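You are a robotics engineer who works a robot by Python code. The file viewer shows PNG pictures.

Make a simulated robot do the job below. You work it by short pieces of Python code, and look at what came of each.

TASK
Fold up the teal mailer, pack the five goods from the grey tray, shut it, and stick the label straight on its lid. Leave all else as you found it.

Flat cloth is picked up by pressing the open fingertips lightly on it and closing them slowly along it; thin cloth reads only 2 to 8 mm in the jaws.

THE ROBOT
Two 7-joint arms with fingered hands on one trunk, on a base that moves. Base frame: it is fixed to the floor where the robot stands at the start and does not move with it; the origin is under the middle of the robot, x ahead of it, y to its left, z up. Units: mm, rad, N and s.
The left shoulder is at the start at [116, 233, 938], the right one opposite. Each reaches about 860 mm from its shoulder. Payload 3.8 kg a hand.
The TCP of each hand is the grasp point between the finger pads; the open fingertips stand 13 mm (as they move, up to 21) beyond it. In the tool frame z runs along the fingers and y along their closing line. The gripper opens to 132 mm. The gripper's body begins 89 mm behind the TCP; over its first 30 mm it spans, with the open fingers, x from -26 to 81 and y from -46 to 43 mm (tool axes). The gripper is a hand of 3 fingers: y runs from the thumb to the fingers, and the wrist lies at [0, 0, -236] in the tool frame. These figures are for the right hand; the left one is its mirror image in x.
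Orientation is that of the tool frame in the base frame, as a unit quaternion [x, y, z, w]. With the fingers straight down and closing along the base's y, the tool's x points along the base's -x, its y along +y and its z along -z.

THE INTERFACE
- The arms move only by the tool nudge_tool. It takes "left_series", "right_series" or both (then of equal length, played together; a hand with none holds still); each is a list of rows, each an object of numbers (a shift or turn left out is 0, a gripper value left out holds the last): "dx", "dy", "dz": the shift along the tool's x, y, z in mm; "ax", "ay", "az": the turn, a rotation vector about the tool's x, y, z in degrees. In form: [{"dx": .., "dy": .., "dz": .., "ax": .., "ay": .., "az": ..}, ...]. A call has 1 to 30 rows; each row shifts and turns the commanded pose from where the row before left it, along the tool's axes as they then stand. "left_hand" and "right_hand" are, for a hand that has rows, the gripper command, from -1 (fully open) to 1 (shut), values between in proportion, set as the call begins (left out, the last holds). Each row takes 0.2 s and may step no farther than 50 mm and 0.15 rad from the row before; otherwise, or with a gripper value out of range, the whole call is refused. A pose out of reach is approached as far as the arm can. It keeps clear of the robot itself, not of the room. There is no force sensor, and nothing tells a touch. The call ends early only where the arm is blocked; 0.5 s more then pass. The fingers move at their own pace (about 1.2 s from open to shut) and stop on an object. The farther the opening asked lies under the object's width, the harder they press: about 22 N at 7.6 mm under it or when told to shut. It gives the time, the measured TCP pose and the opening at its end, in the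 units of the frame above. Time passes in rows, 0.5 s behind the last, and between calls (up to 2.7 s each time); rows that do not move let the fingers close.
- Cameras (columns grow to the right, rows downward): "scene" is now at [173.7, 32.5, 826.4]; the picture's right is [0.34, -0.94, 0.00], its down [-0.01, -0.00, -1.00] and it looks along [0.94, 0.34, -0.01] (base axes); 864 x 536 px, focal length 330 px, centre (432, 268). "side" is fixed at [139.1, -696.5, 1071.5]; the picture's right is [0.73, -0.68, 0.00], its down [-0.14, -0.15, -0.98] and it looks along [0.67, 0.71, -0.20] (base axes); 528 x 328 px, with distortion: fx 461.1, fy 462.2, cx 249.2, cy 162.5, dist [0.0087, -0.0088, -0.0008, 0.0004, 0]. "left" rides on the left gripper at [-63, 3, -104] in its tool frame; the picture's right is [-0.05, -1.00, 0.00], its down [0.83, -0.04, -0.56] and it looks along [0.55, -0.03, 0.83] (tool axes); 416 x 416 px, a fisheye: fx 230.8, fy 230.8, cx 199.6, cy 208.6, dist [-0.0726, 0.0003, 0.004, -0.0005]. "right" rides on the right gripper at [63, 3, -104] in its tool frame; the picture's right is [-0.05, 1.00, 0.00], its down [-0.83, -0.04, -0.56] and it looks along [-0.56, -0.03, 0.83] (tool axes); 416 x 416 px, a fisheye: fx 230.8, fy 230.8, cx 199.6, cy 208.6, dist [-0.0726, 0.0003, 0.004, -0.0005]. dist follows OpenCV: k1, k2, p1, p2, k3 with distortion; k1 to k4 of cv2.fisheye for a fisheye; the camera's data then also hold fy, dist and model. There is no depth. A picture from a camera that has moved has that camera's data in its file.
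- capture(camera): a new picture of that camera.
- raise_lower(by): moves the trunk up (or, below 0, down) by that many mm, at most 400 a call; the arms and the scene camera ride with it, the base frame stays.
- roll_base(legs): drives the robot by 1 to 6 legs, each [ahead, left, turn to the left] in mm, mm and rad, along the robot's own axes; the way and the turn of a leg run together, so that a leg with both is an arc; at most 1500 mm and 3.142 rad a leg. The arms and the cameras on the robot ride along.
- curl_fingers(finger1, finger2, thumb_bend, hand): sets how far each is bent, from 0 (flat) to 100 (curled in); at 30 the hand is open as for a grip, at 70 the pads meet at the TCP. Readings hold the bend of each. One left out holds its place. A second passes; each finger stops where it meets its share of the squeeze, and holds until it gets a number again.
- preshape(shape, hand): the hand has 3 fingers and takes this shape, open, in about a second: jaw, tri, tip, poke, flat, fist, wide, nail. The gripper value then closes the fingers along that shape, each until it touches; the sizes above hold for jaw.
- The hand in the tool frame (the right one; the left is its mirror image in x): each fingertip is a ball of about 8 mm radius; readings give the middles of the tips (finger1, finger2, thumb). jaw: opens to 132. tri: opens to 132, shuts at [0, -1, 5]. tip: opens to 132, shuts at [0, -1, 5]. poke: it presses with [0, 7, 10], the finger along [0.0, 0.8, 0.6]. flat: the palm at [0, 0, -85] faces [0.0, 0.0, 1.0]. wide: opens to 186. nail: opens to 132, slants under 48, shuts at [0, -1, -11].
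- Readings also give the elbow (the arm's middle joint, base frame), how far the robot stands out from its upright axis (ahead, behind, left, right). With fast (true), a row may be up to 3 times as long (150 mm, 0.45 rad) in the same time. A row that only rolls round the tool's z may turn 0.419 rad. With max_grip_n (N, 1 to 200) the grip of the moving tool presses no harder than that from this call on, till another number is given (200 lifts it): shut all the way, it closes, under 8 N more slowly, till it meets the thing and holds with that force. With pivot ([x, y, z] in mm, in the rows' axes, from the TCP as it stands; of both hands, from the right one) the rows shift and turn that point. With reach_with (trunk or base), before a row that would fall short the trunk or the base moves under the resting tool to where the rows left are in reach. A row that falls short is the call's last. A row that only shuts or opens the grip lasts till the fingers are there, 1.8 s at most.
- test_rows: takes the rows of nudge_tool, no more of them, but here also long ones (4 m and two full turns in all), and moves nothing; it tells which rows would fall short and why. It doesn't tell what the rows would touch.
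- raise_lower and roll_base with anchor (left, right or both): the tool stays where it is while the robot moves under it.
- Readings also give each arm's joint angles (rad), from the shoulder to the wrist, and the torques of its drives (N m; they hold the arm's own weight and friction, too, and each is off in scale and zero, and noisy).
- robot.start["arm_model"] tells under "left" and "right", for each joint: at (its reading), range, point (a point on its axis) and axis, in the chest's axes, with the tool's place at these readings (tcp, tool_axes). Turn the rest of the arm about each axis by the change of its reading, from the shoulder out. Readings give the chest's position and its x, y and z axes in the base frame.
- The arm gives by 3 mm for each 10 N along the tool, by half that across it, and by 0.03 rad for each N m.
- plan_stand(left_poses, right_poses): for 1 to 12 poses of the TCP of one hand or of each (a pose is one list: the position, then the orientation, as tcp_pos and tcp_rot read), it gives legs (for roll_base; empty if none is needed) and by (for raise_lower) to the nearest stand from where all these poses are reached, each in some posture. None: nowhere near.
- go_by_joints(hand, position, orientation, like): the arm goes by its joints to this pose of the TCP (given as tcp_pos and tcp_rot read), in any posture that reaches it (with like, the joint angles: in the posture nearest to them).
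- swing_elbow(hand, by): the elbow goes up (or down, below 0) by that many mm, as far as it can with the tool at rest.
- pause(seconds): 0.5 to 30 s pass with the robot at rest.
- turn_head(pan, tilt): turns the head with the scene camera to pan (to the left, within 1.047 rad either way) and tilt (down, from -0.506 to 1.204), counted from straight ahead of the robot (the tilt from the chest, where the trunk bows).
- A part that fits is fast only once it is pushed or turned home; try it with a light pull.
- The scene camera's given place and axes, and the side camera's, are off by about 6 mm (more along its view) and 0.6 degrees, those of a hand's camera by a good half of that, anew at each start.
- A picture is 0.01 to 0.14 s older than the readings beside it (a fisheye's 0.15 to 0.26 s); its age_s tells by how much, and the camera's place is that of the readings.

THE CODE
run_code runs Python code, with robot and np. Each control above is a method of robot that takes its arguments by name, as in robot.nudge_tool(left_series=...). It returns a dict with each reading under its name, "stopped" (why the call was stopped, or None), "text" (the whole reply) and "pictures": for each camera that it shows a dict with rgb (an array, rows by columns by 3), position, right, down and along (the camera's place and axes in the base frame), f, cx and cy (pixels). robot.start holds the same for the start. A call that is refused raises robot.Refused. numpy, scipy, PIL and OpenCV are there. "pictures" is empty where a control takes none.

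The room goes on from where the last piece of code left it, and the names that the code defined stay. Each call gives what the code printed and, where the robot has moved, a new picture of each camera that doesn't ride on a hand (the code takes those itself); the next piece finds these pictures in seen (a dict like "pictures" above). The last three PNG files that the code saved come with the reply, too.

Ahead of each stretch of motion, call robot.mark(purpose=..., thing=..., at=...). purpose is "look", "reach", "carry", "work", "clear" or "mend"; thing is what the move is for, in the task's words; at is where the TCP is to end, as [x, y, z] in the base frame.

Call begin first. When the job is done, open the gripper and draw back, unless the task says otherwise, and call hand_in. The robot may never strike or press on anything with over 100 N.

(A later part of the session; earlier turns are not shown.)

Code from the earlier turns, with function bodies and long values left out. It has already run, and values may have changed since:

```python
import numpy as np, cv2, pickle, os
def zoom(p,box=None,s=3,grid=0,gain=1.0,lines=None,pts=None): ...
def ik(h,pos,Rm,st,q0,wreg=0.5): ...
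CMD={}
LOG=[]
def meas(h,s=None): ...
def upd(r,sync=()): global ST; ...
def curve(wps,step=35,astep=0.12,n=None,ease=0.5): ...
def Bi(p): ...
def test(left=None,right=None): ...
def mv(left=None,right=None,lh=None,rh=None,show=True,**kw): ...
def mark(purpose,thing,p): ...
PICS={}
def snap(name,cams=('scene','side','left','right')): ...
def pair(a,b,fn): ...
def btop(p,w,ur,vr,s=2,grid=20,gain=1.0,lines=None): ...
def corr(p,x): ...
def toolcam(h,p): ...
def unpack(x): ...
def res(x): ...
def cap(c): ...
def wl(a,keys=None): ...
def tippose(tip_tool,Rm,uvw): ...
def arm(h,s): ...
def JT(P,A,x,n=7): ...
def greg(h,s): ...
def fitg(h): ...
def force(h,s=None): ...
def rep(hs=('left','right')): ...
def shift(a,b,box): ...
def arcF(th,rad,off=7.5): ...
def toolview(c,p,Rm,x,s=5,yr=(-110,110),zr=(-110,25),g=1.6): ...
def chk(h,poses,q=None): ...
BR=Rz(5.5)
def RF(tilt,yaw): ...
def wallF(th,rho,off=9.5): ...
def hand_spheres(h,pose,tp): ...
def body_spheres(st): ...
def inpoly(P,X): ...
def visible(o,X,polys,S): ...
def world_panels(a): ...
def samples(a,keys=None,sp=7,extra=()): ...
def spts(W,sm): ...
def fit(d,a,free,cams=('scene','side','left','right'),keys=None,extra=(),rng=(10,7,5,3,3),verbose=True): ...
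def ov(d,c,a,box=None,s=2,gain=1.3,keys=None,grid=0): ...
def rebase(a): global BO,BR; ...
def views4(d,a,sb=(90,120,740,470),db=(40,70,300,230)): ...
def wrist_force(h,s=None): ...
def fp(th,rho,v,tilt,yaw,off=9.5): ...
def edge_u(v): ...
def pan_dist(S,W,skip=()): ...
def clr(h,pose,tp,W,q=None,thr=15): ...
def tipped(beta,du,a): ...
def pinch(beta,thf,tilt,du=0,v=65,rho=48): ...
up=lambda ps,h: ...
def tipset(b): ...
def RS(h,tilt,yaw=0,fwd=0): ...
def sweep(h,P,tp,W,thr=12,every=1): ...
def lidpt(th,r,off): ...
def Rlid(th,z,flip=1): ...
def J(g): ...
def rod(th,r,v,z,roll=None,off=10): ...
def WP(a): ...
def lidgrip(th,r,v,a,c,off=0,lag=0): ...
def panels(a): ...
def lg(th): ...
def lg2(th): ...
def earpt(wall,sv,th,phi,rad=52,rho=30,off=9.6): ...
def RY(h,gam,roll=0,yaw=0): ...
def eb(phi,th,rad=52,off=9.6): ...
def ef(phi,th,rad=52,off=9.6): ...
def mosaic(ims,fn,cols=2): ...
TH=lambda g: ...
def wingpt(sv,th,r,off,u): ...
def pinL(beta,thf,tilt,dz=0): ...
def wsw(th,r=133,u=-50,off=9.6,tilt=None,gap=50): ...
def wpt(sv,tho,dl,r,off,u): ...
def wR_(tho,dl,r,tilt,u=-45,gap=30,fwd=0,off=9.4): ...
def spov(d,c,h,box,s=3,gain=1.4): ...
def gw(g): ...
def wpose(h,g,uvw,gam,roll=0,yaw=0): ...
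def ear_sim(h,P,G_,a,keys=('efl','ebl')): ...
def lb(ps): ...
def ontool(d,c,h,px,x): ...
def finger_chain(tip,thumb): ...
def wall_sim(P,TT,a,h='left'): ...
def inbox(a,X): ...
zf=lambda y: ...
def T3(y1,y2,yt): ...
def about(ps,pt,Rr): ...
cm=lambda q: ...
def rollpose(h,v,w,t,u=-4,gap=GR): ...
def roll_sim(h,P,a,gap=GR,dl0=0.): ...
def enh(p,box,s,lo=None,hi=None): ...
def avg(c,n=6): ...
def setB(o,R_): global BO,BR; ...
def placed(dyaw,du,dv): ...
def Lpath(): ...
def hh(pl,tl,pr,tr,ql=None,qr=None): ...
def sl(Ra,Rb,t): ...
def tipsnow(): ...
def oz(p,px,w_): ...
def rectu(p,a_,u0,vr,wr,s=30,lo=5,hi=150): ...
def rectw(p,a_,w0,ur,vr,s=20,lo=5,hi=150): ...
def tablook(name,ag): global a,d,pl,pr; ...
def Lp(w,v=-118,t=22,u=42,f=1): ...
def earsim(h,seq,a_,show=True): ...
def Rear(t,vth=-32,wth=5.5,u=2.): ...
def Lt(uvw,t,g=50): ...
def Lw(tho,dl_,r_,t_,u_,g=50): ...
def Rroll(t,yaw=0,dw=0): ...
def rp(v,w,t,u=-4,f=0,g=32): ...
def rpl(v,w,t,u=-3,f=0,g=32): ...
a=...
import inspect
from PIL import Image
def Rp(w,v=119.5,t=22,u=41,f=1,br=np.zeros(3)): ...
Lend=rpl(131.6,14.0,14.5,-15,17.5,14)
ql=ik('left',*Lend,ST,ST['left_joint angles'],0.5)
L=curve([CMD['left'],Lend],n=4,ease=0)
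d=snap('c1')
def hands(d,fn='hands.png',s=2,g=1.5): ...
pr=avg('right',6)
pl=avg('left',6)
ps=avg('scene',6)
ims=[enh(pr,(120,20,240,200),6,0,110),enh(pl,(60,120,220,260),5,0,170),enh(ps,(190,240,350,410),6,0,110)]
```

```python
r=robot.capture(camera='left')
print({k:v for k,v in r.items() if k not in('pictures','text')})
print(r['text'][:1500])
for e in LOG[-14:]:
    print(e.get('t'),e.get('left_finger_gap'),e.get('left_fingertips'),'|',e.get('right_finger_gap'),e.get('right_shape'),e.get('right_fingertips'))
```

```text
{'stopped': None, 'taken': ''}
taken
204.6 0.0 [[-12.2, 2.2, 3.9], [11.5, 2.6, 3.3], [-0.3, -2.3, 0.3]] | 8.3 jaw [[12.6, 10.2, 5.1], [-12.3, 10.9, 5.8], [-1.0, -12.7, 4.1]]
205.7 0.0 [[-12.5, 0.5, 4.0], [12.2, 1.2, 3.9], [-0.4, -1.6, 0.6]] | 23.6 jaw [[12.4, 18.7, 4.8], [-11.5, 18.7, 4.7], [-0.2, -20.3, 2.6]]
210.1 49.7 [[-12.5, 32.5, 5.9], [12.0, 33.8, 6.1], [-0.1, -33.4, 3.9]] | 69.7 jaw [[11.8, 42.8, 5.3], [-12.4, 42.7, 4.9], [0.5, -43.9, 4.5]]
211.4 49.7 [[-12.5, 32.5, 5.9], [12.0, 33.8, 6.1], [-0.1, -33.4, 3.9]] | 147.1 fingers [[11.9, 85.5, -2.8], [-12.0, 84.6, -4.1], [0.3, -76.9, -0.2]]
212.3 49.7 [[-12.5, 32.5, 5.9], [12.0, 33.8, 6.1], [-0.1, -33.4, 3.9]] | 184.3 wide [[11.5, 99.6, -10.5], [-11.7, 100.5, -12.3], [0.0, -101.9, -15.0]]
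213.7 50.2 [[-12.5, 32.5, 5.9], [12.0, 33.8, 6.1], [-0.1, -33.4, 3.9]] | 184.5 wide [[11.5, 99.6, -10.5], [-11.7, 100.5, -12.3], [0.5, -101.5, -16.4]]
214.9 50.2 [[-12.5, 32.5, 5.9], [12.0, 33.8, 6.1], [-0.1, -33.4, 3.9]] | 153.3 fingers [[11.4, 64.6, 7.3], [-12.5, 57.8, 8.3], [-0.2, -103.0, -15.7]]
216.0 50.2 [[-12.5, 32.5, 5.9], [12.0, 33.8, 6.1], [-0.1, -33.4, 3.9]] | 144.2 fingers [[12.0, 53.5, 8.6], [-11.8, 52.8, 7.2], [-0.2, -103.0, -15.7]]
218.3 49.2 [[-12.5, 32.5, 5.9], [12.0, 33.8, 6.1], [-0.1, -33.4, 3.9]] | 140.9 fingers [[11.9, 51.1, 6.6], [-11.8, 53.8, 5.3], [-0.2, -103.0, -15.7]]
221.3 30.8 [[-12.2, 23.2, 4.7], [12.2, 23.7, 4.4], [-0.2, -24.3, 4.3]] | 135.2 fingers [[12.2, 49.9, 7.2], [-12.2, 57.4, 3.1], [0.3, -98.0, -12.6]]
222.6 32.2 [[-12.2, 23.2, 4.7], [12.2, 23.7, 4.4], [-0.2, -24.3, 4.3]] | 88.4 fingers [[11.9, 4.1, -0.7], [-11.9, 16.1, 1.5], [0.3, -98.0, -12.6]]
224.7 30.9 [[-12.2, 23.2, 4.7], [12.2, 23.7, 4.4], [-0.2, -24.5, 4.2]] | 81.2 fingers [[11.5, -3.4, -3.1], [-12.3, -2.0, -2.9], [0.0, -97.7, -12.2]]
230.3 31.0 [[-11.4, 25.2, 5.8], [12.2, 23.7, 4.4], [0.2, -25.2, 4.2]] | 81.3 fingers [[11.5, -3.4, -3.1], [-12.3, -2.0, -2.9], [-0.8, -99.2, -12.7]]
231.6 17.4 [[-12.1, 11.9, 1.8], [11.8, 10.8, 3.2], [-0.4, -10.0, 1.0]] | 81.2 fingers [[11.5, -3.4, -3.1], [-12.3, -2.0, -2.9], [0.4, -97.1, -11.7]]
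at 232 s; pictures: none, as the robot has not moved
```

```python
print(tipsnow())
for e in LOG[-34:-12]:
    print(e.get('t'),e.get('left_finger_gap'),'|',e.get('right_finger_gap'),e.get('right_shape'),e.get('right_bend'),e.get('right_fingertips'))
d=snap('c2')
a2=fit(d,dict(a,il=125,sl=50),['u','v','yaw','f','b','ol','sl','il'],cams=('scene','left','right'))
print(a2)
```

```text
{'left': array([[-14.9,  12.3,   1.3],
       [  9.3,  11.8,   1.4],
       [ -2.1,  -8.7,  -0. ]]), 'right': array([[ 11.7,  -3.5,  -2.3],
       [-12.3,  -2.9,  -2.8],
       [  0.6, -98.7, -11.8]])}
168.4 0.1 | 13.2 jaw [69.0, 70.0, 66.0] [[11.6, 9.5, 4.0], [-12.7, 8.8, 4.4], [-0.9, -12.4, 2.1]]
170.3 0.1 | 32.2 jaw [60.0, 61.0, 60.0] [[11.7, 24.5, 5.7], [-12.1, 22.9, 4.7], [0.2, -23.3, 3.9]]
174.7 184.9 | 25.1 jaw [62.0, 63.0, 62.0] [[12.7, 21.3, 5.9], [-11.8, 19.7, 6.2], [0.0, -22.6, 2.9]]
175.7 184.9 | 25.1 jaw [62.0, 63.0, 62.0] [[12.7, 21.3, 5.9], [-11.8, 19.7, 6.2], [0.0, -22.6, 2.9]]
177.2 160.5 | 25.7 jaw [62.0, 63.0, 62.0] [[11.8, 21.8, 4.7], [-11.8, 19.7, 6.2], [-0.5, -23.6, 5.2]]
178.6 157.2 | 12.3 jaw [70.0, 70.0, 67.0] [[11.7, 8.1, 3.0], [-12.0, 8.7, 4.3], [0.4, -12.1, 2.2]]
179.7 155.7 | 13.6 jaw [70.0, 70.0, 67.0] [[11.1, 9.1, 1.8], [-12.6, 9.2, 2.0], [0.2, -10.8, 1.8]]
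180.9 158.1 | 12.4 jaw [70.0, 69.0, 67.0] [[12.2, 9.8, 2.5], [-11.5, 9.5, 4.3], [0.2, -10.8, 1.8]]
183.0 185.1 | 12.2 jaw [69.0, 69.0, 67.0] [[12.9, 10.9, 3.2], [-12.3, 9.8, 3.4], [-0.5, -9.7, 2.3]]
186.5 93.3 | 11.9 jaw [70.0, 69.0, 67.0] [[11.1, 9.9, 3.8], [-12.5, 9.9, 4.2], [0.1, -11.3, 2.8]]
191.2 0.0 | 11.9 jaw [70.0, 69.0, 67.0] [[12.0, 8.4, 3.2], [-12.5, 9.9, 4.2], [1.0, -10.8, 3.0]]
192.1 0.0 | 13.3 jaw [70.0, 69.0, 66.0] [[12.5, 10.5, 3.4], [-12.7, 10.1, 3.9], [0.8, -13.3, 3.3]]
193.3 0.0 | 10.8 jaw [69.0, 69.0, 67.0] [[11.6, 10.9, 2.5], [-12.7, 10.1, 3.9], [0.8, -13.3, 3.3]]
195.4 0.0 | 10.8 jaw [69.0, 68.0, 67.0] [[11.7, 11.4, 4.7], [-11.6, 10.9, 5.1], [0.8, -13.3, 3.3]]
197.5 0.0 | 11.7 jaw [69.0, 69.0, 66.0] [[12.7, 10.7, 2.8], [-11.8, 10.5, 3.9], [0.0, -13.9, 4.2]]
199.2 0.0 | 14.4 jaw [68.0, 68.0, 66.0] [[12.6, 12.3, 2.7], [-12.7, 12.1, 4.9], [0.1, -14.3, 3.6]]
200.4 0.0 | 13.3 jaw [69.0, 69.0, 66.0] [[12.4, 10.6, 2.8], [-12.0, 11.6, 3.8], [0.1, -14.3, 3.6]]
201.6 0.0 | 10.0 jaw [69.0, 69.0, 67.0] [[11.8, 9.4, 3.9], [-12.4, 10.4, 4.3], [0.7, -12.6, 3.0]]
202.3 0.0 | 8.9 jaw [69.0, 69.0, 67.0] [[11.8, 9.9, 5.1], [-12.3, 10.9, 5.8], [-0.4, -12.8, 2.9]]
203.3 0.0 | 9.4 jaw [69.0, 68.0, 67.0] [[12.5, 11.0, 4.9], [-12.3, 10.9, 5.8], [-0.4, -12.8, 2.9]]
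204.6 0.0 | 8.3 jaw [69.0, 68.0, 67.0] [[12.6, 10.2, 5.1], [-12.3, 10.9, 5.8], [-1.0, -12.7, 4.1]]
205.7 0.0 | 23.6 jaw [64.0, 64.0, 62.0] [[12.4, 18.7, 4.8], [-11.5, 18.7, 4.7], [-0.2, -20.3, 2.6]]
fit {'u': (-1.6, 0.3), 'v': (1.5, 0.2), 'yaw': (0.5, 0.1), 'f': (87.1, 0.2), 'b': (82.5, 0.1), 'ol': (90.0, 0.3), 'sl': (56.9, 5.1), 'il': (118.5, 4.5)} {'scene': 144, 'left': 54, 'right': 64} med 0.56
{'f': 87.1431268268226, 'u': -1.5756390871240304, 'yaw': 0.5201202072620944, 'v': 1.4665131921485342, 'efl': 90, 'efr': 90.0, 'b': 82.53367046281843, 'lid': -0.5, 'ebr': 90.0, 'or': 90.0, 'sr': 70.0, 'roll': 0, 'z': 0.0, 'ir': 110.0, 'ebl': 90, 'ol': 90.0130497380629, 'pitch': 0, 'sl': 56.93196770803384, 'il': 118.50993668520816}
at 232 s; pictures: scene, side
```

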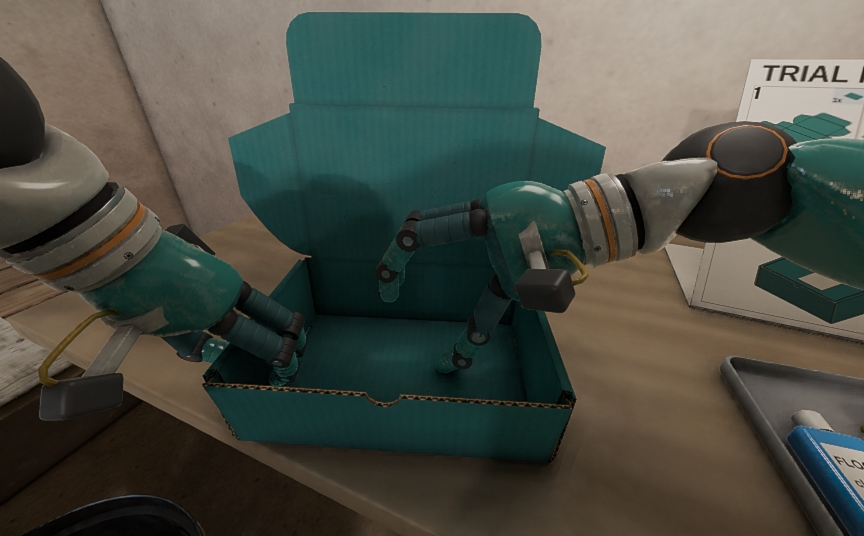

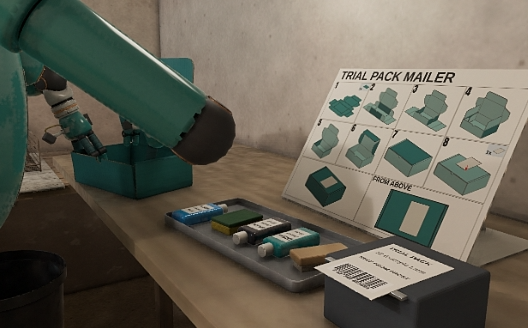

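```python
a=a2
W=WP(a)
P1=Rp(125,70,45,28,1);P2=Rp(104,113,25,40,1);P3=Rp(91,119.5,22,41,1)
Rr=curve([CMD['right'],P1,P2,P3],step=28,astep=0.11)
print(len(Rr))
q=ST['right_joint angles']
for i,P in enumerate(Rr):
    q,e=ik('right',*P,ST,q,0.5)
    g=max(0,132-132*max(0,(i+1)*0.2-0.25)/1.2)
    print(i,Bi(P[0]).round(0),round(g),clr('right',P,J(g),W,q),hh(meas('left'),J(5),P,J(g),ST['left_joint angles'],q),q)
test(right=Rr)
```

```text
10
0 [ 11.  19. 101.] 132 {} (62.4, 47, 14) [ 0.85  0.68 -0.86  1.75  1.71 -0.74 -0.83]
1 [ 15.  29. 110.] 116 {} (57.0, 47, 14) [ 0.94  0.67 -0.89  1.75  1.64 -0.77 -0.71]
2 [ 19.  41. 119.] 94 {} (51.5, 47, 14) [ 1.03  0.65 -0.93  1.75  1.57 -0.82 -0.59]
3 [ 24.  53. 125.] 72 {} (46.7, 47, 14) [ 1.13  0.62 -0.97  1.72  1.52 -0.89 -0.5 ]
4 [ 28.  66. 127.] 50 {} (43.0, 47, 14) [ 1.22  0.57 -1.01  1.67  1.48 -0.97 -0.44]
5 [ 32.  79. 125.] 27 {} (41.8, 47, 14) [ 1.31  0.51 -1.05  1.6   1.46 -1.04 -0.37]
6 [ 36.  92. 121.] 5 {} (40.3, 1, 14) [ 1.38  0.44 -1.09  1.53  1.44 -1.1  -0.33]
7 [ 38. 102. 114.] 0 {} (35.1, 57, 8) [ 1.44  0.38 -1.13  1.45  1.43 -1.16 -0.31]
8 [ 40. 111. 107.] 0 {'sl': (np.float64(13.5), 'th.14'), 'il': (np.float64(13.5), 'th.14')} (30.6, 57, 7) [ 1.48  0.32 -1.16  1.37  1.42 -1.2  -0.31]
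9 [ 41. 117.  94.] 0 {'ebl': (np.float64(6.0), 'th.14'), 'lid': (np.float64(14.6), 'body12'), 'ol': (np.float64(6.5), 'th.14'), 'sl': (np.float64(0.4), 'th.14'), 'il': (np.float64(0.4), 'th.14')} (27.3, 57, 4) [ 1.5   0.27 -1.19  1.3   1.42 -1.22 -0.31]
every row is in reach
right fingertips at the last pose, as now bent (base frame): [[678.0, 376.0, 895.0], [702.0, 380.0, 896.0], [701.0, 287.0, 868.0]]
at 232 s; pictures: scene, side
```

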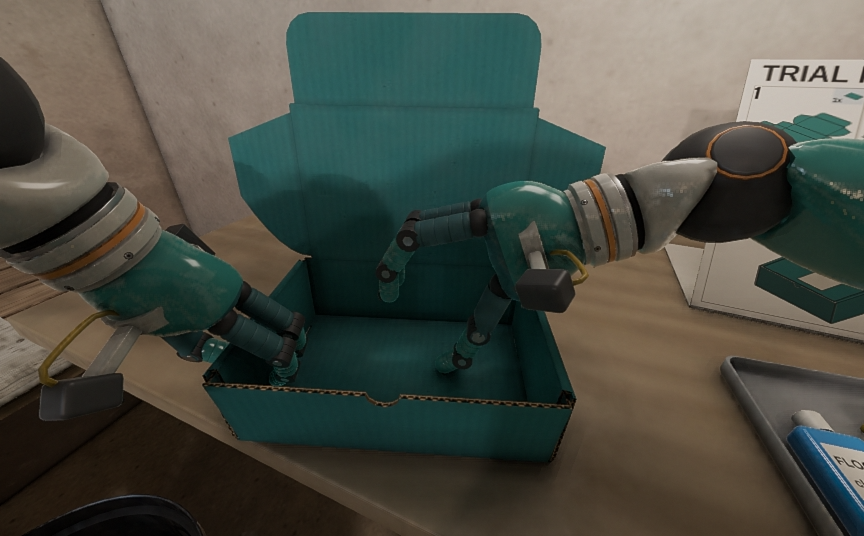

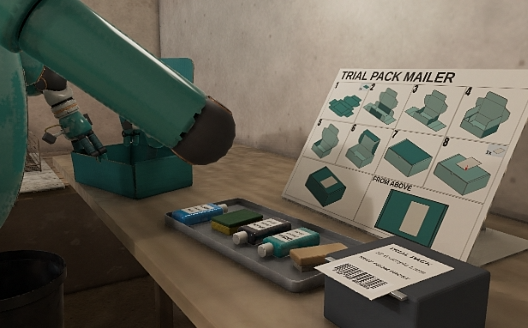

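```python
P3=Rp(93,119.5,22,41,1)
mark('reach','top of the left side wall',P3[0])
upd(robot.preshape(shape='jaw',hand='right'))
Rr=curve([CMD['right'],P1,P2,P3],step=28,astep=0.11)
r=mv(right=Rr,rh=1)
d=snap('c3');hands(d)
print(tipsnow())
```

```text
t 235.0 stopped: None chest [242.8, 175.3, 1176.8]
left box [-15.9 118.9  20.5] err [-0.9  0.9 -0. ] fkerr [-0.7  0.7  0.3] rot [-0.  -0.8  0.8] F [0.1 0.  0.1] gap 10.0 wide [66.0, 67.0, 68.0]
   tips [[-26.2, 103.7, 15.4], [-2.6, 104.5, 21.7], [-13.3, 131.6, 13.7]] tool [[-11.6, 14.1, 5.3], [12.8, 13.3, 6.5], [0.5, -14.1, 3.9]] q [0.71, 1.033, -0.841, 2.213, -2.269, 1.276, 2.756]
right box [ 41.2 118.6  95.2] err [ 0.3  1.4 -1.2] fkerr [ 0.2  1.8 -1.1] rot [ 0.1 -0.1  0.2] F [-0.7 -1.9  0.9] gap 76.8 jaw [46.0, 51.0, 45.0]
   tips [[28.6, 163.7, 107.2], [52.6, 158.5, 106.0], [41.7, 74.6, 73.6]] tool [[12.3, 46.4, 5.7], [-11.7, 40.9, 5.2], [0.1, -48.9, 3.5]] q [1.501, 0.262, -1.185, 1.302, 1.414, -1.22, -0.307]
{'left': array([[-15. ,  15.7,   4.3],
       [  9. ,  14. ,   5.2],
       [ -2.9, -13.6,   2.8]]), 'right': array([[ 11.8,  27.7,   7.3],
       [-12.4,  19.9,   5.7],
       [  0.2, -30.2,   4.6]])}
at 236 s; pictures: scene, side, hands.png
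```

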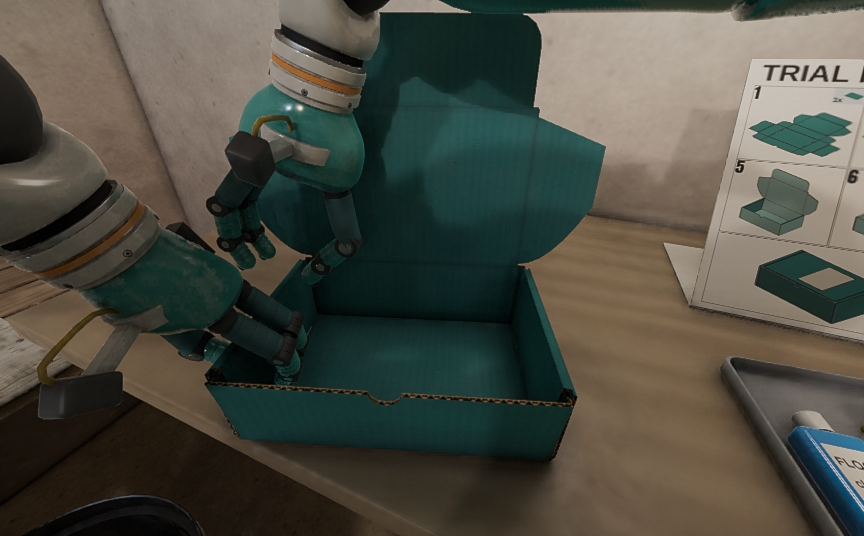

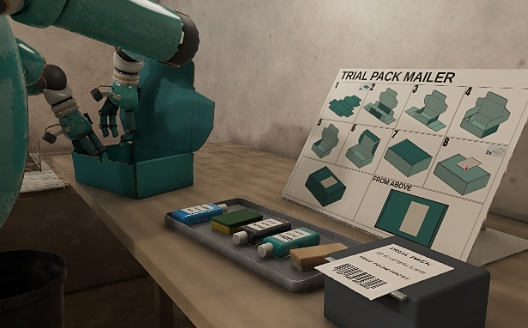

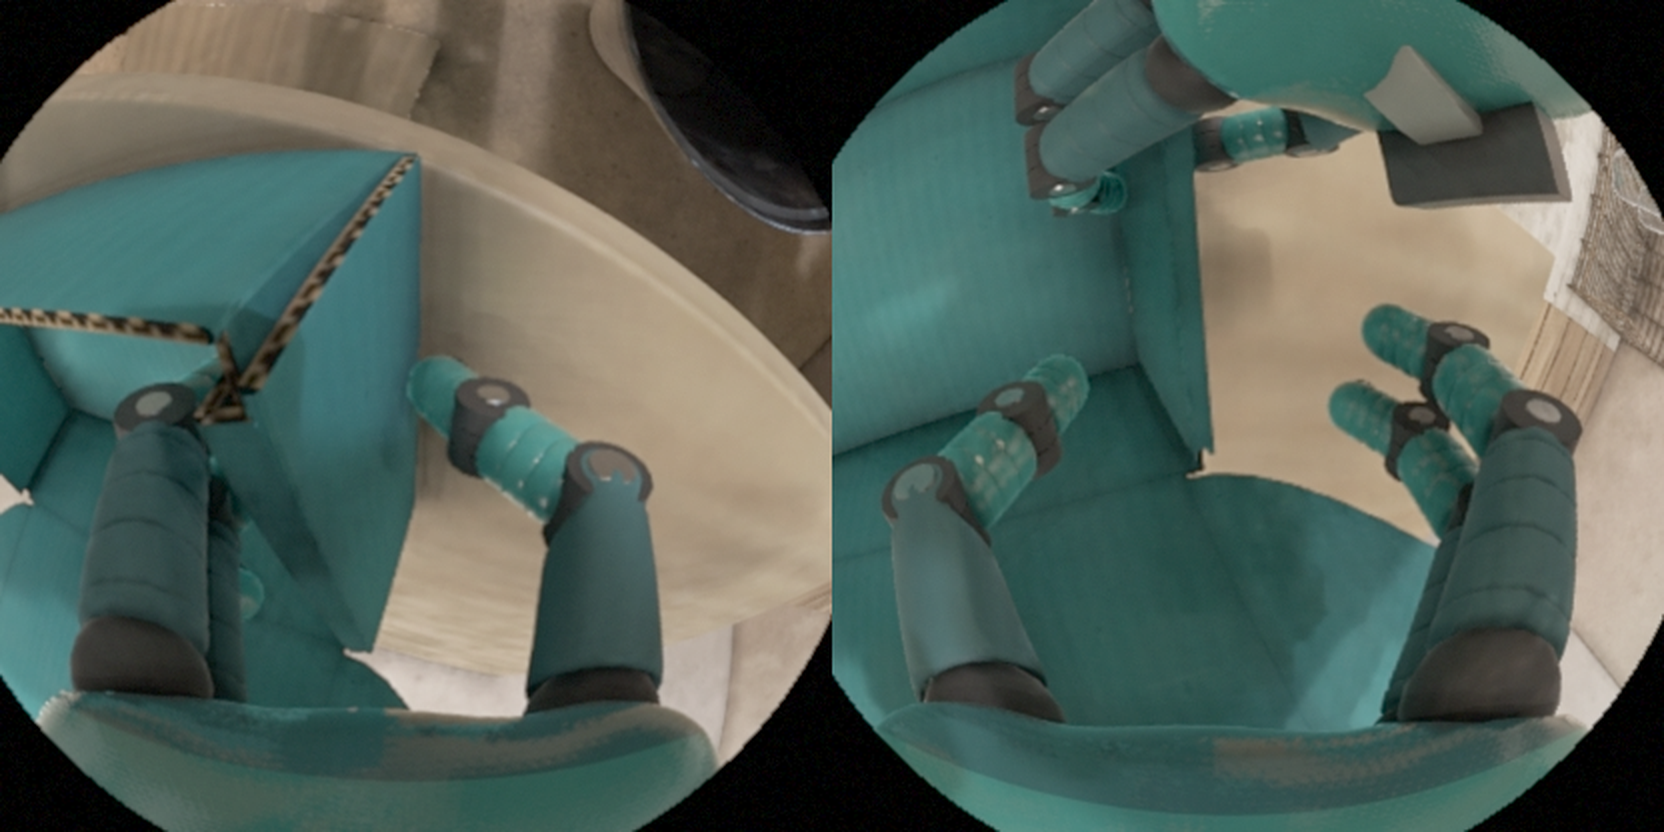

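```python
print(tipsnow())
d=snap('c4');hands(d)
```

```text
{'left': array([[-15. ,  15.7,   4.3],
       [  9. ,  14. ,   5.2],
       [ -2.9, -13.6,   2.8]]), 'right': array([[ 11.7,  10.5,   6.8],
       [-12. ,   6.5,   6.7],
       [  0.3, -13. ,   5.1]])}
at 237 s; pictures: scene, side, hands.png
```

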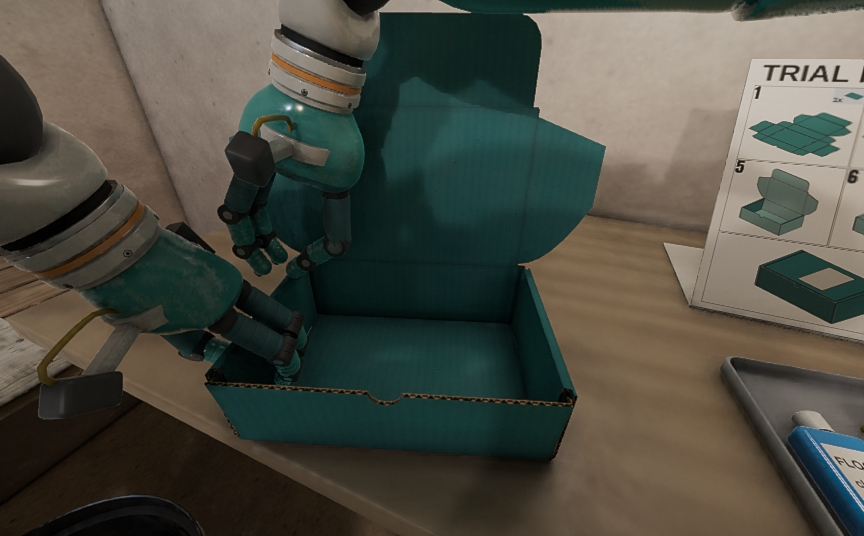

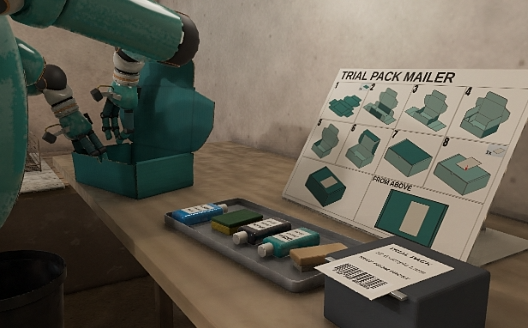

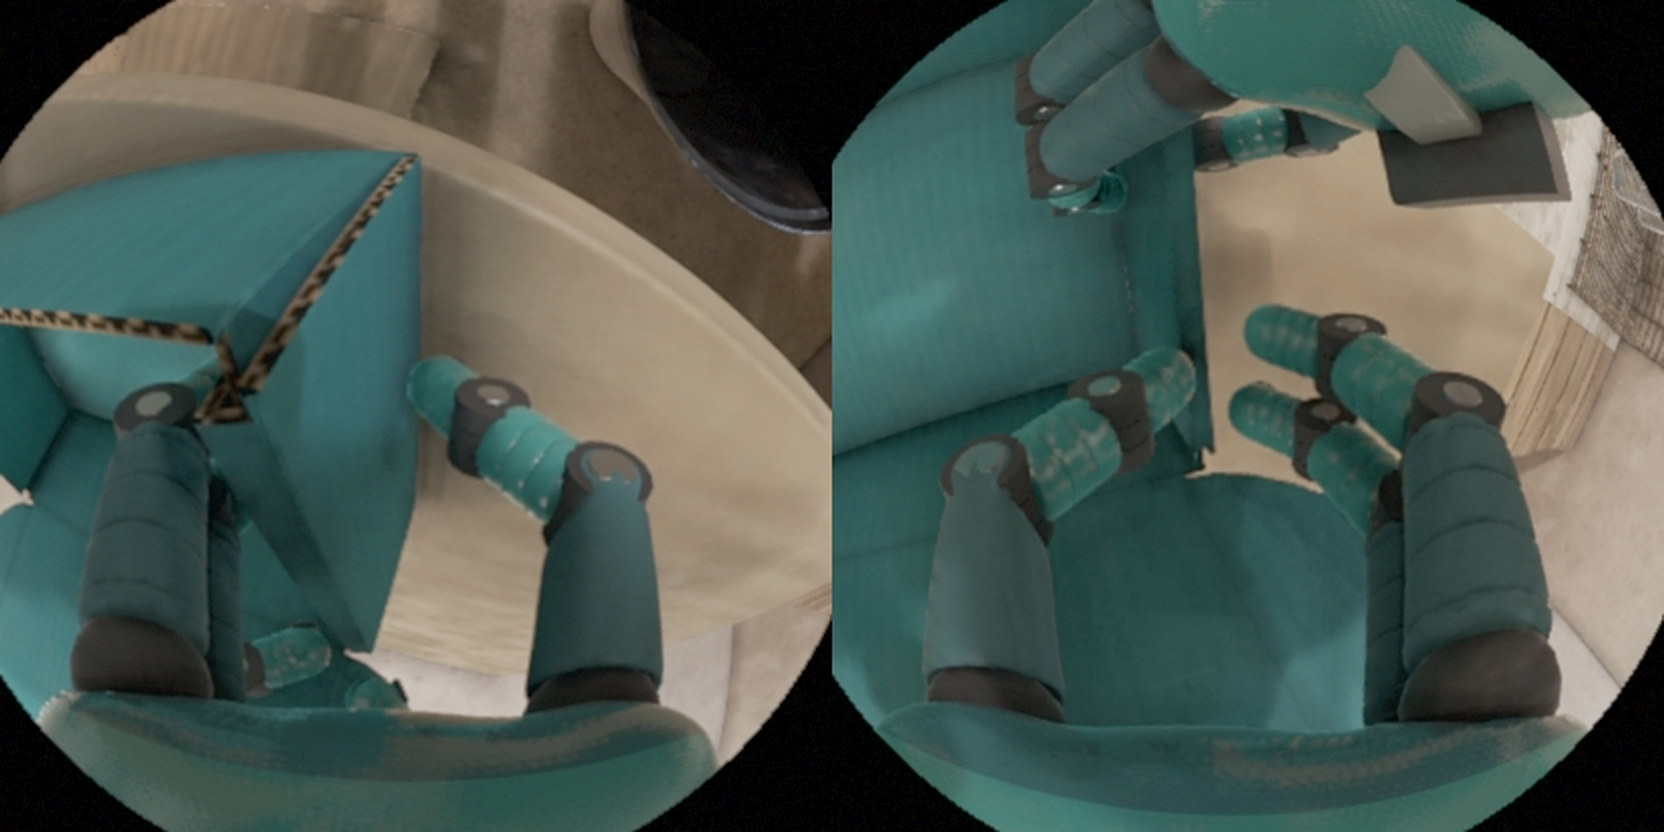

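```python
d=snap('c5')
a=fit(d,a,['u','v','yaw','f','b','ol','roll','pitch','z'],cams=('scene','left','right'))
print(tipsnow())
pl=avg('left',10);pr=avg('right',10)
im,raw=rectw(pr,a,2.5,(10,75),(104,124),s=14,hi=120)
pair(im,rectu(pl,a,-72.5,(106,134),(62,90),s=30),'a.png')
Wp=WP(a)
for k in ('ol','sl','il'): print(k,[Bi(x).round(1).tolist() for x in Wp[k][:4]])
```

```text
fit {'u': (2.9, 0.4), 'v': (0.1, 0.2), 'yaw': (1.0, 0.1), 'f': (90.7, 0.4), 'b': (82.3, 0.3), 'ol': (87.7, 0.3), 'roll': (0.6, 0.1), 'pitch': (-2.2, 0.2), 'z': (-2.7, 0.3)} {'scene': 138, 'left': 70, 'right': 26} med 0.59
{'left': array([[-15. ,  15.7,   4.3],
       [  9. ,  14. ,   5.2],
       [ -2.9, -13.6,   2.8]]), 'right': array([[ 11.7,  10.5,   6.8],
       [-12. ,   6.5,   6.7],
       [  0.3, -13. ,   5.1]])}
ol [[-75.2, 118.8, -3.1], [-78.1, 120.8, 70.8], [73.8, 123.4, 76.6], [76.6, 121.4, 2.7]]
sl [[-74.6, 120.9, 70.9], [-74.6, 115.5, 74.6], [70.2, 118.0, 80.1], [70.3, 123.3, 76.5]]
il [[-74.6, 115.5, 74.6], [-69.8, 108.0, 4.7], [71.0, 110.4, 10.0], [70.2, 118.0, 80.1]]
at 237 s; pictures: scene, side, a.png
```

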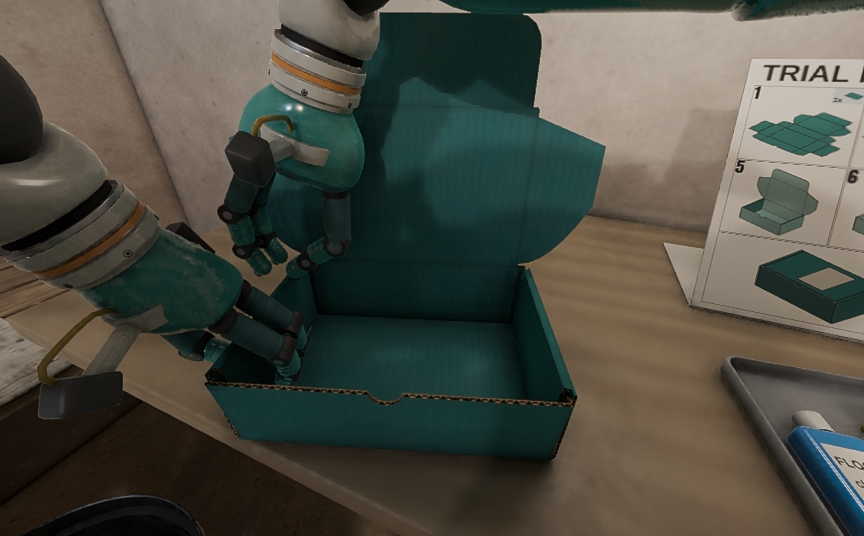

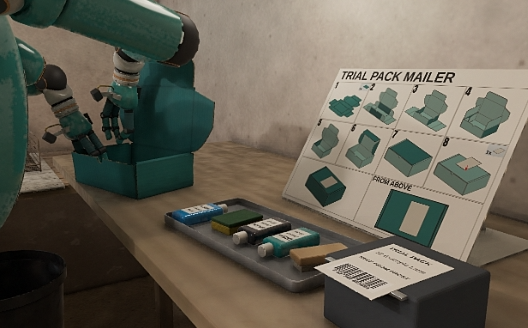

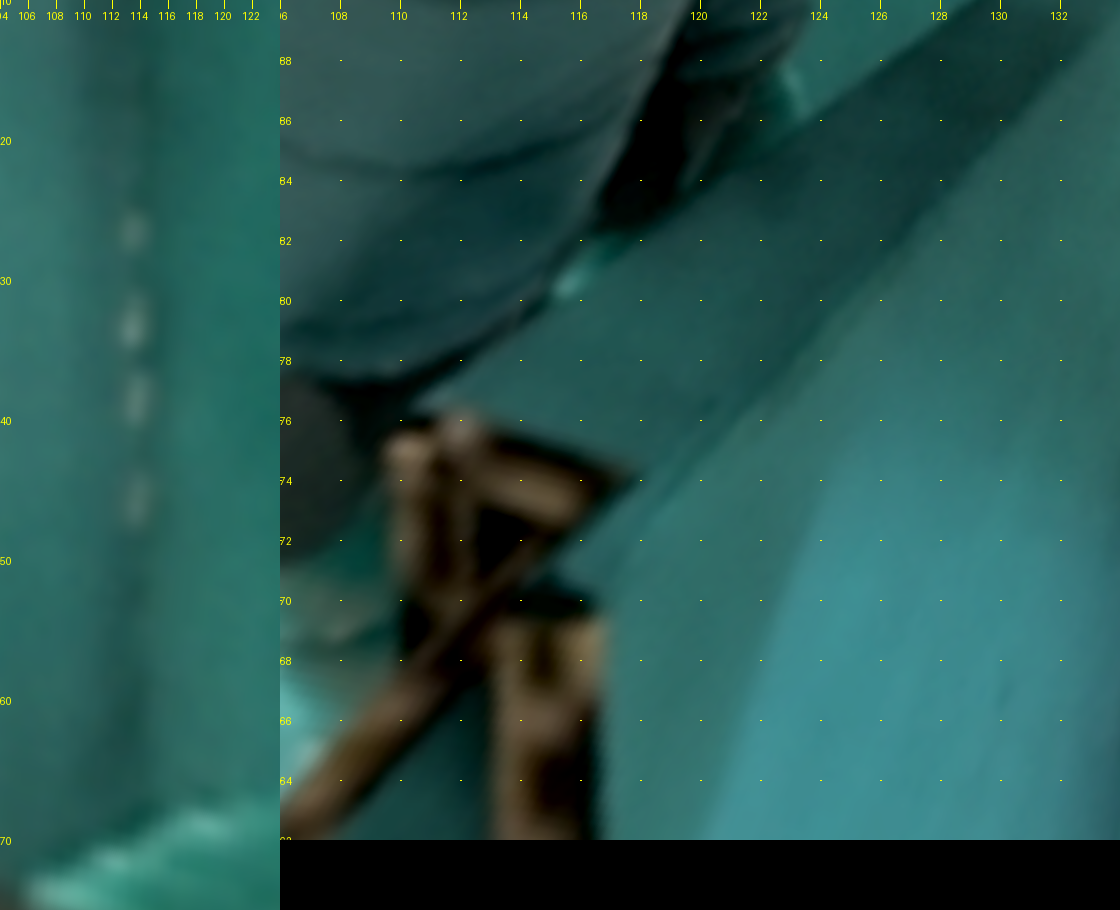

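```python
pr3=PICS['c3']['right']
im=btop(pr3,77,(-20,80),(100,135),s=10,grid=10,gain=1.6)
(im if isinstance(im,Image.Image) else Image.fromarray(im)).save('a.png')
im=btop(PICS['c5']['left'],76,(-80,80),(100,135),s=6,grid=10,gain=1.6)
(im if isinstance(im,Image.Image) else Image.fromarray(im)).save('b.png')
```

```text
at 237 s; pictures: a.png, b.png
```

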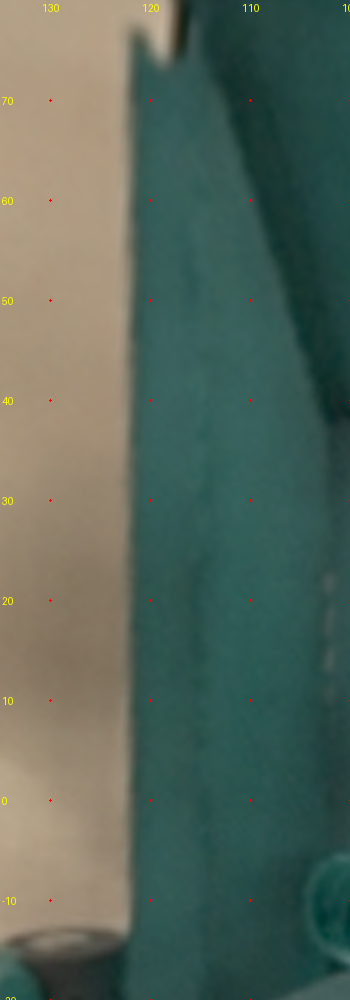

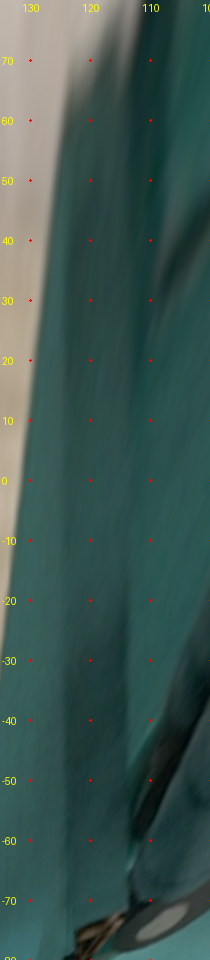

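```python
br=np.array([0.2,1.2,-1.2]);br=BR@br
seq=[(94,118.6),(93,118.6),(92,118.6),(89,118.6),(86,118.5),(82,117.5),(78.5,116)]
Rr=[Rp(w,v,22,41,1,br) for w,v in seq]
mark('work','top of the left inner wall',Rr[-1][0])
r=mv(right=Rr,rh=1,max_grip_n=200)
d=snap('c6');hands(d)
pl=avg('left',10);pr=avg('right',10)
im,raw=rectw(pr,a,2.5,(10,75),(104,124),s=14,hi=120)
pair(im,rectu(pl,a,-72.5,(106,134),(62,90),s=30),'a.png')
```

```text
t 239.3 stopped: None chest [241.6, 173.9, 1177.6]
left box [-17.9 117.2  20.5] err [-2.9 -0.8 -0. ] fkerr [-1.5 -1.   0.6] rot [-0.  -0.7  0.6] F [ 1.1 -0.3 -0.8] gap 9.9 wide [66.0, 67.0, 68.0]
   tips [[-28.3, 102.1, 15.4], [-4.7, 102.8, 21.7], [-15.3, 129.9, 13.7]] tool [[-11.6, 14.1, 5.3], [12.8, 13.3, 6.5], [0.5, -14.1, 3.9]] q [0.709, 1.031, -0.841, 2.21, -2.269, 1.274, 2.754]
right box [ 41.2 115.6  88.2] err [0.4 3.1 5.1] fkerr [0.2 1.7 4.6] rot [ 0.7 -0.2  0.2] F [-0.7 -0.6 11.2] gap 0.2 jaw [72.0, 72.0, 73.0]
   tips [[29.0, 120.1, 85.6], [53.7, 119.3, 84.3], [40.8, 115.3, 86.9]] tool [[12.2, 3.3, 3.9], [-12.4, 1.8, 5.3], [0.4, -0.8, 1.1]] q [1.492, 0.276, -1.208, 1.309, 1.421, -1.187, -0.314]
at 240 s; pictures: scene, side, hands.png, a.png
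```

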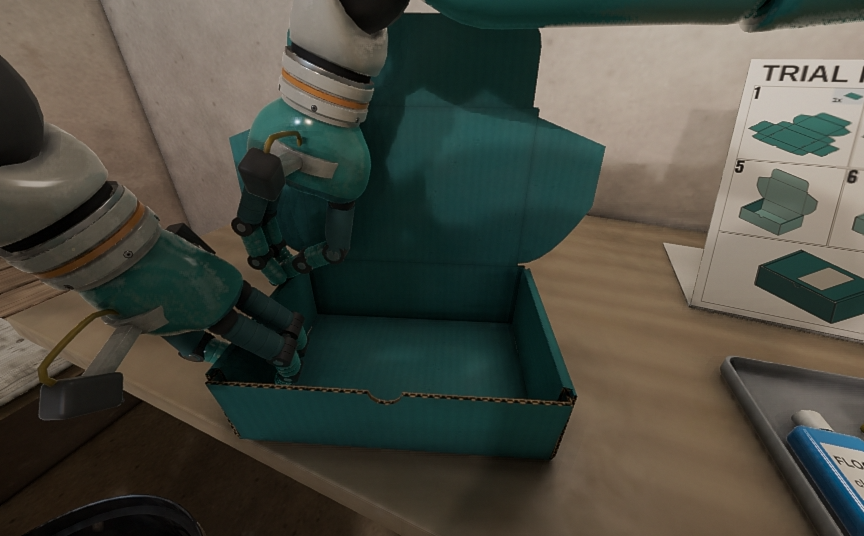

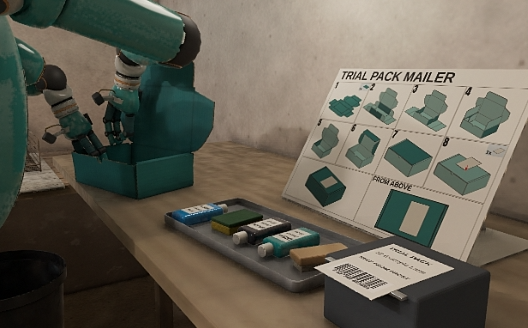

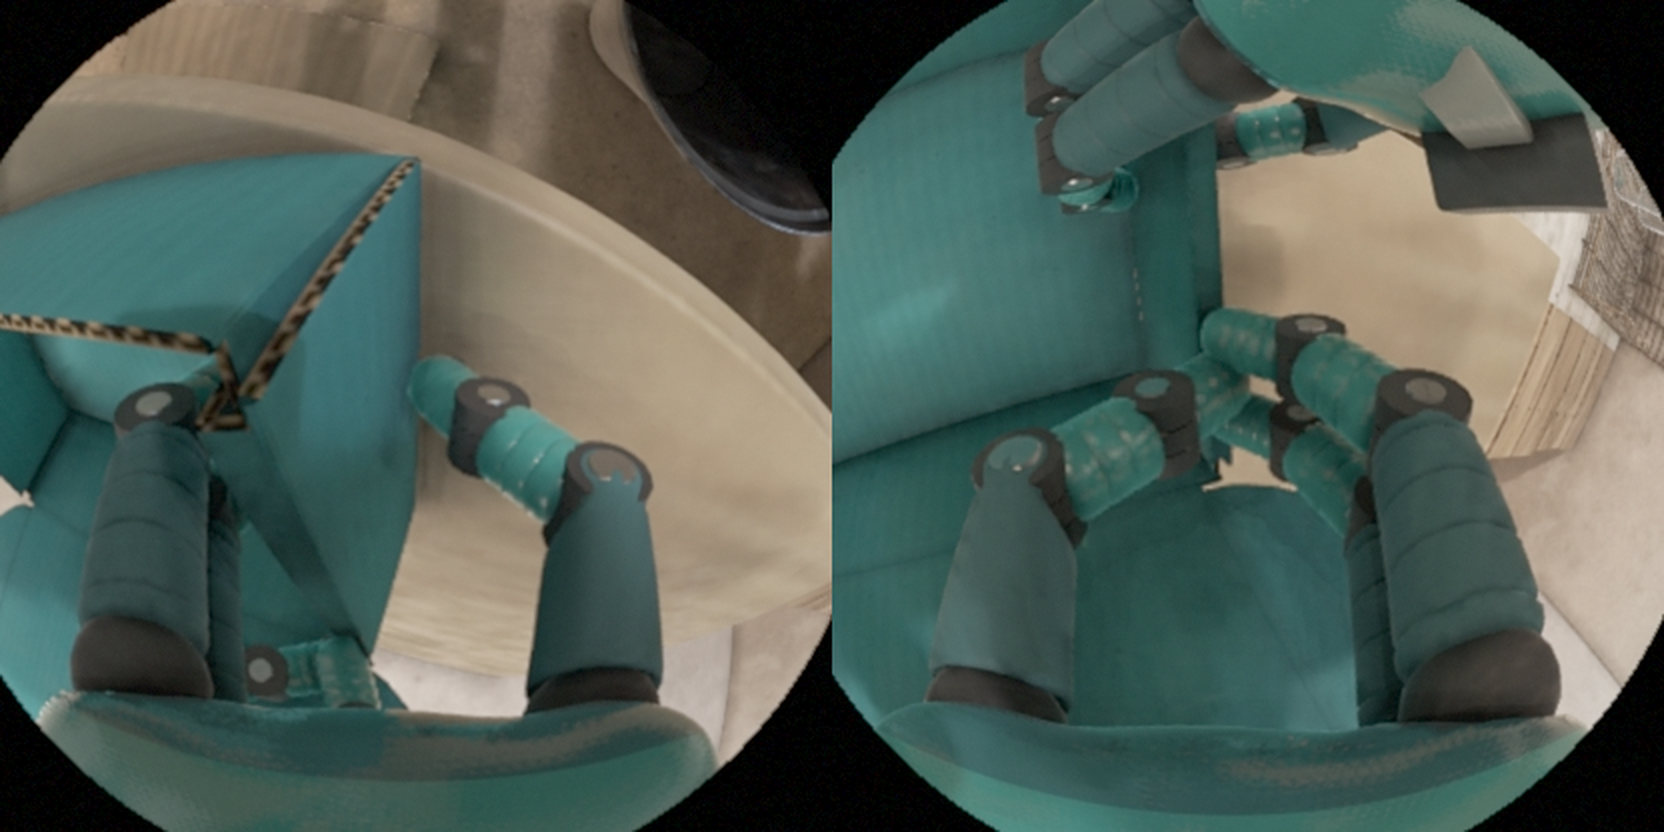

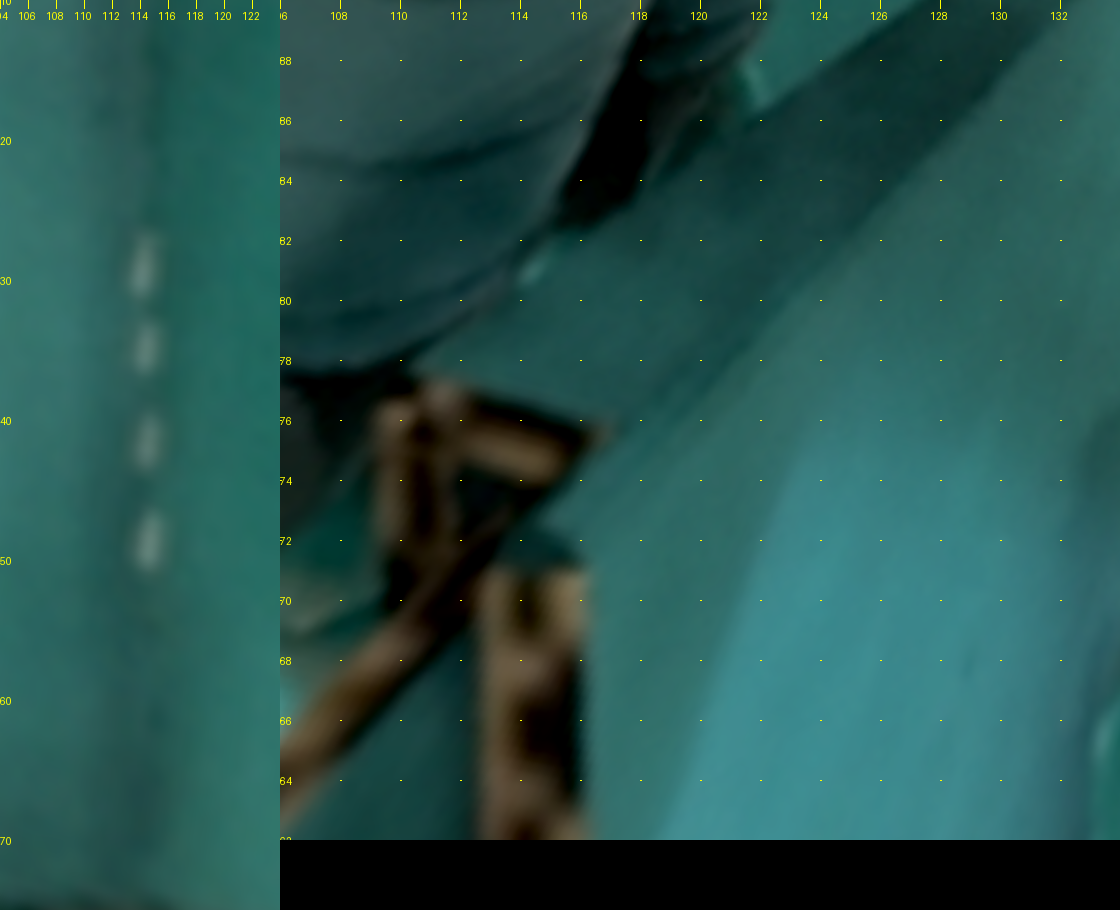

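```python
seq=[(76.5,115),(75,114.3),(73.5,113.6),(72,113)]
Rr=[Rp(w,v,22,41,1,br) for w,v in seq]
mark('work','left inner wall: tabs into their slots',Rr[-1][0])
r=mv(left=[CMD['left']]*4,right=Rr,lh=1,max_grip_n=14)
d=snap('c7')
pl=avg('left',10);pr=avg('right',10)
im,raw=rectw(pr,a,2.5,(10,75),(104,124),s=14,hi=120)
pair(im,rectu(pl,a,-72.5,(106,134),(62,90),s=30),'a.png')
print(tipsnow())
```

```text
t 240.9 stopped: None chest [241.3, 174.0, 1177.6]
left box [-17.8 117.5  20.1] err [-2.8 -0.5 -0.4] fkerr [-2.  -0.7  0.2] rot [ 0.1 -0.7  0.6] F [ 1.9  1.  -3. ] gap 9.1 wide [69.0, 68.0, 68.0]
   tips [[-28.6, 106.4, 15.7], [-6.0, 105.4, 21.1], [-15.3, 127.5, 15.5]] tool [[-11.8, 10.4, 3.4], [11.4, 11.1, 5.6], [1.0, -11.0, 2.5]] q [0.709, 1.031, -0.843, 2.21, -2.271, 1.274, 2.754]
right box [ 41.6 112.5  85.7] err [0.9 3.1 9.1] fkerr [0.1 2.8 9.3] rot [ 1.1 -0.6  0.2] F [ 0.3  1.5 20. ] gap 0.2 jaw [71.0, 71.0, 73.0]
   tips [[29.2, 118.6, 82.5], [53.7, 118.8, 82.4], [41.7, 113.9, 86.5]] tool [[12.5, 4.5, 5.0], [-12.0, 4.3, 5.8], [-0.1, 1.6, -0.2]] q [1.482, 0.286, -1.208, 1.323, 1.414, -1.176, -0.314]
{'left': array([[-14.6,  11.8,   3.4],
       [  9.7,  11.3,   3.6],
       [ -2.6, -10.2,   1.6]]), 'right': array([[ 12. ,   5.1,   5.9],
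       [-12. ,   3.9,   7. ],
       [ -0.5,   1.1,   1.3]])}
at 241 s; pictures: scene, side, a.png
```

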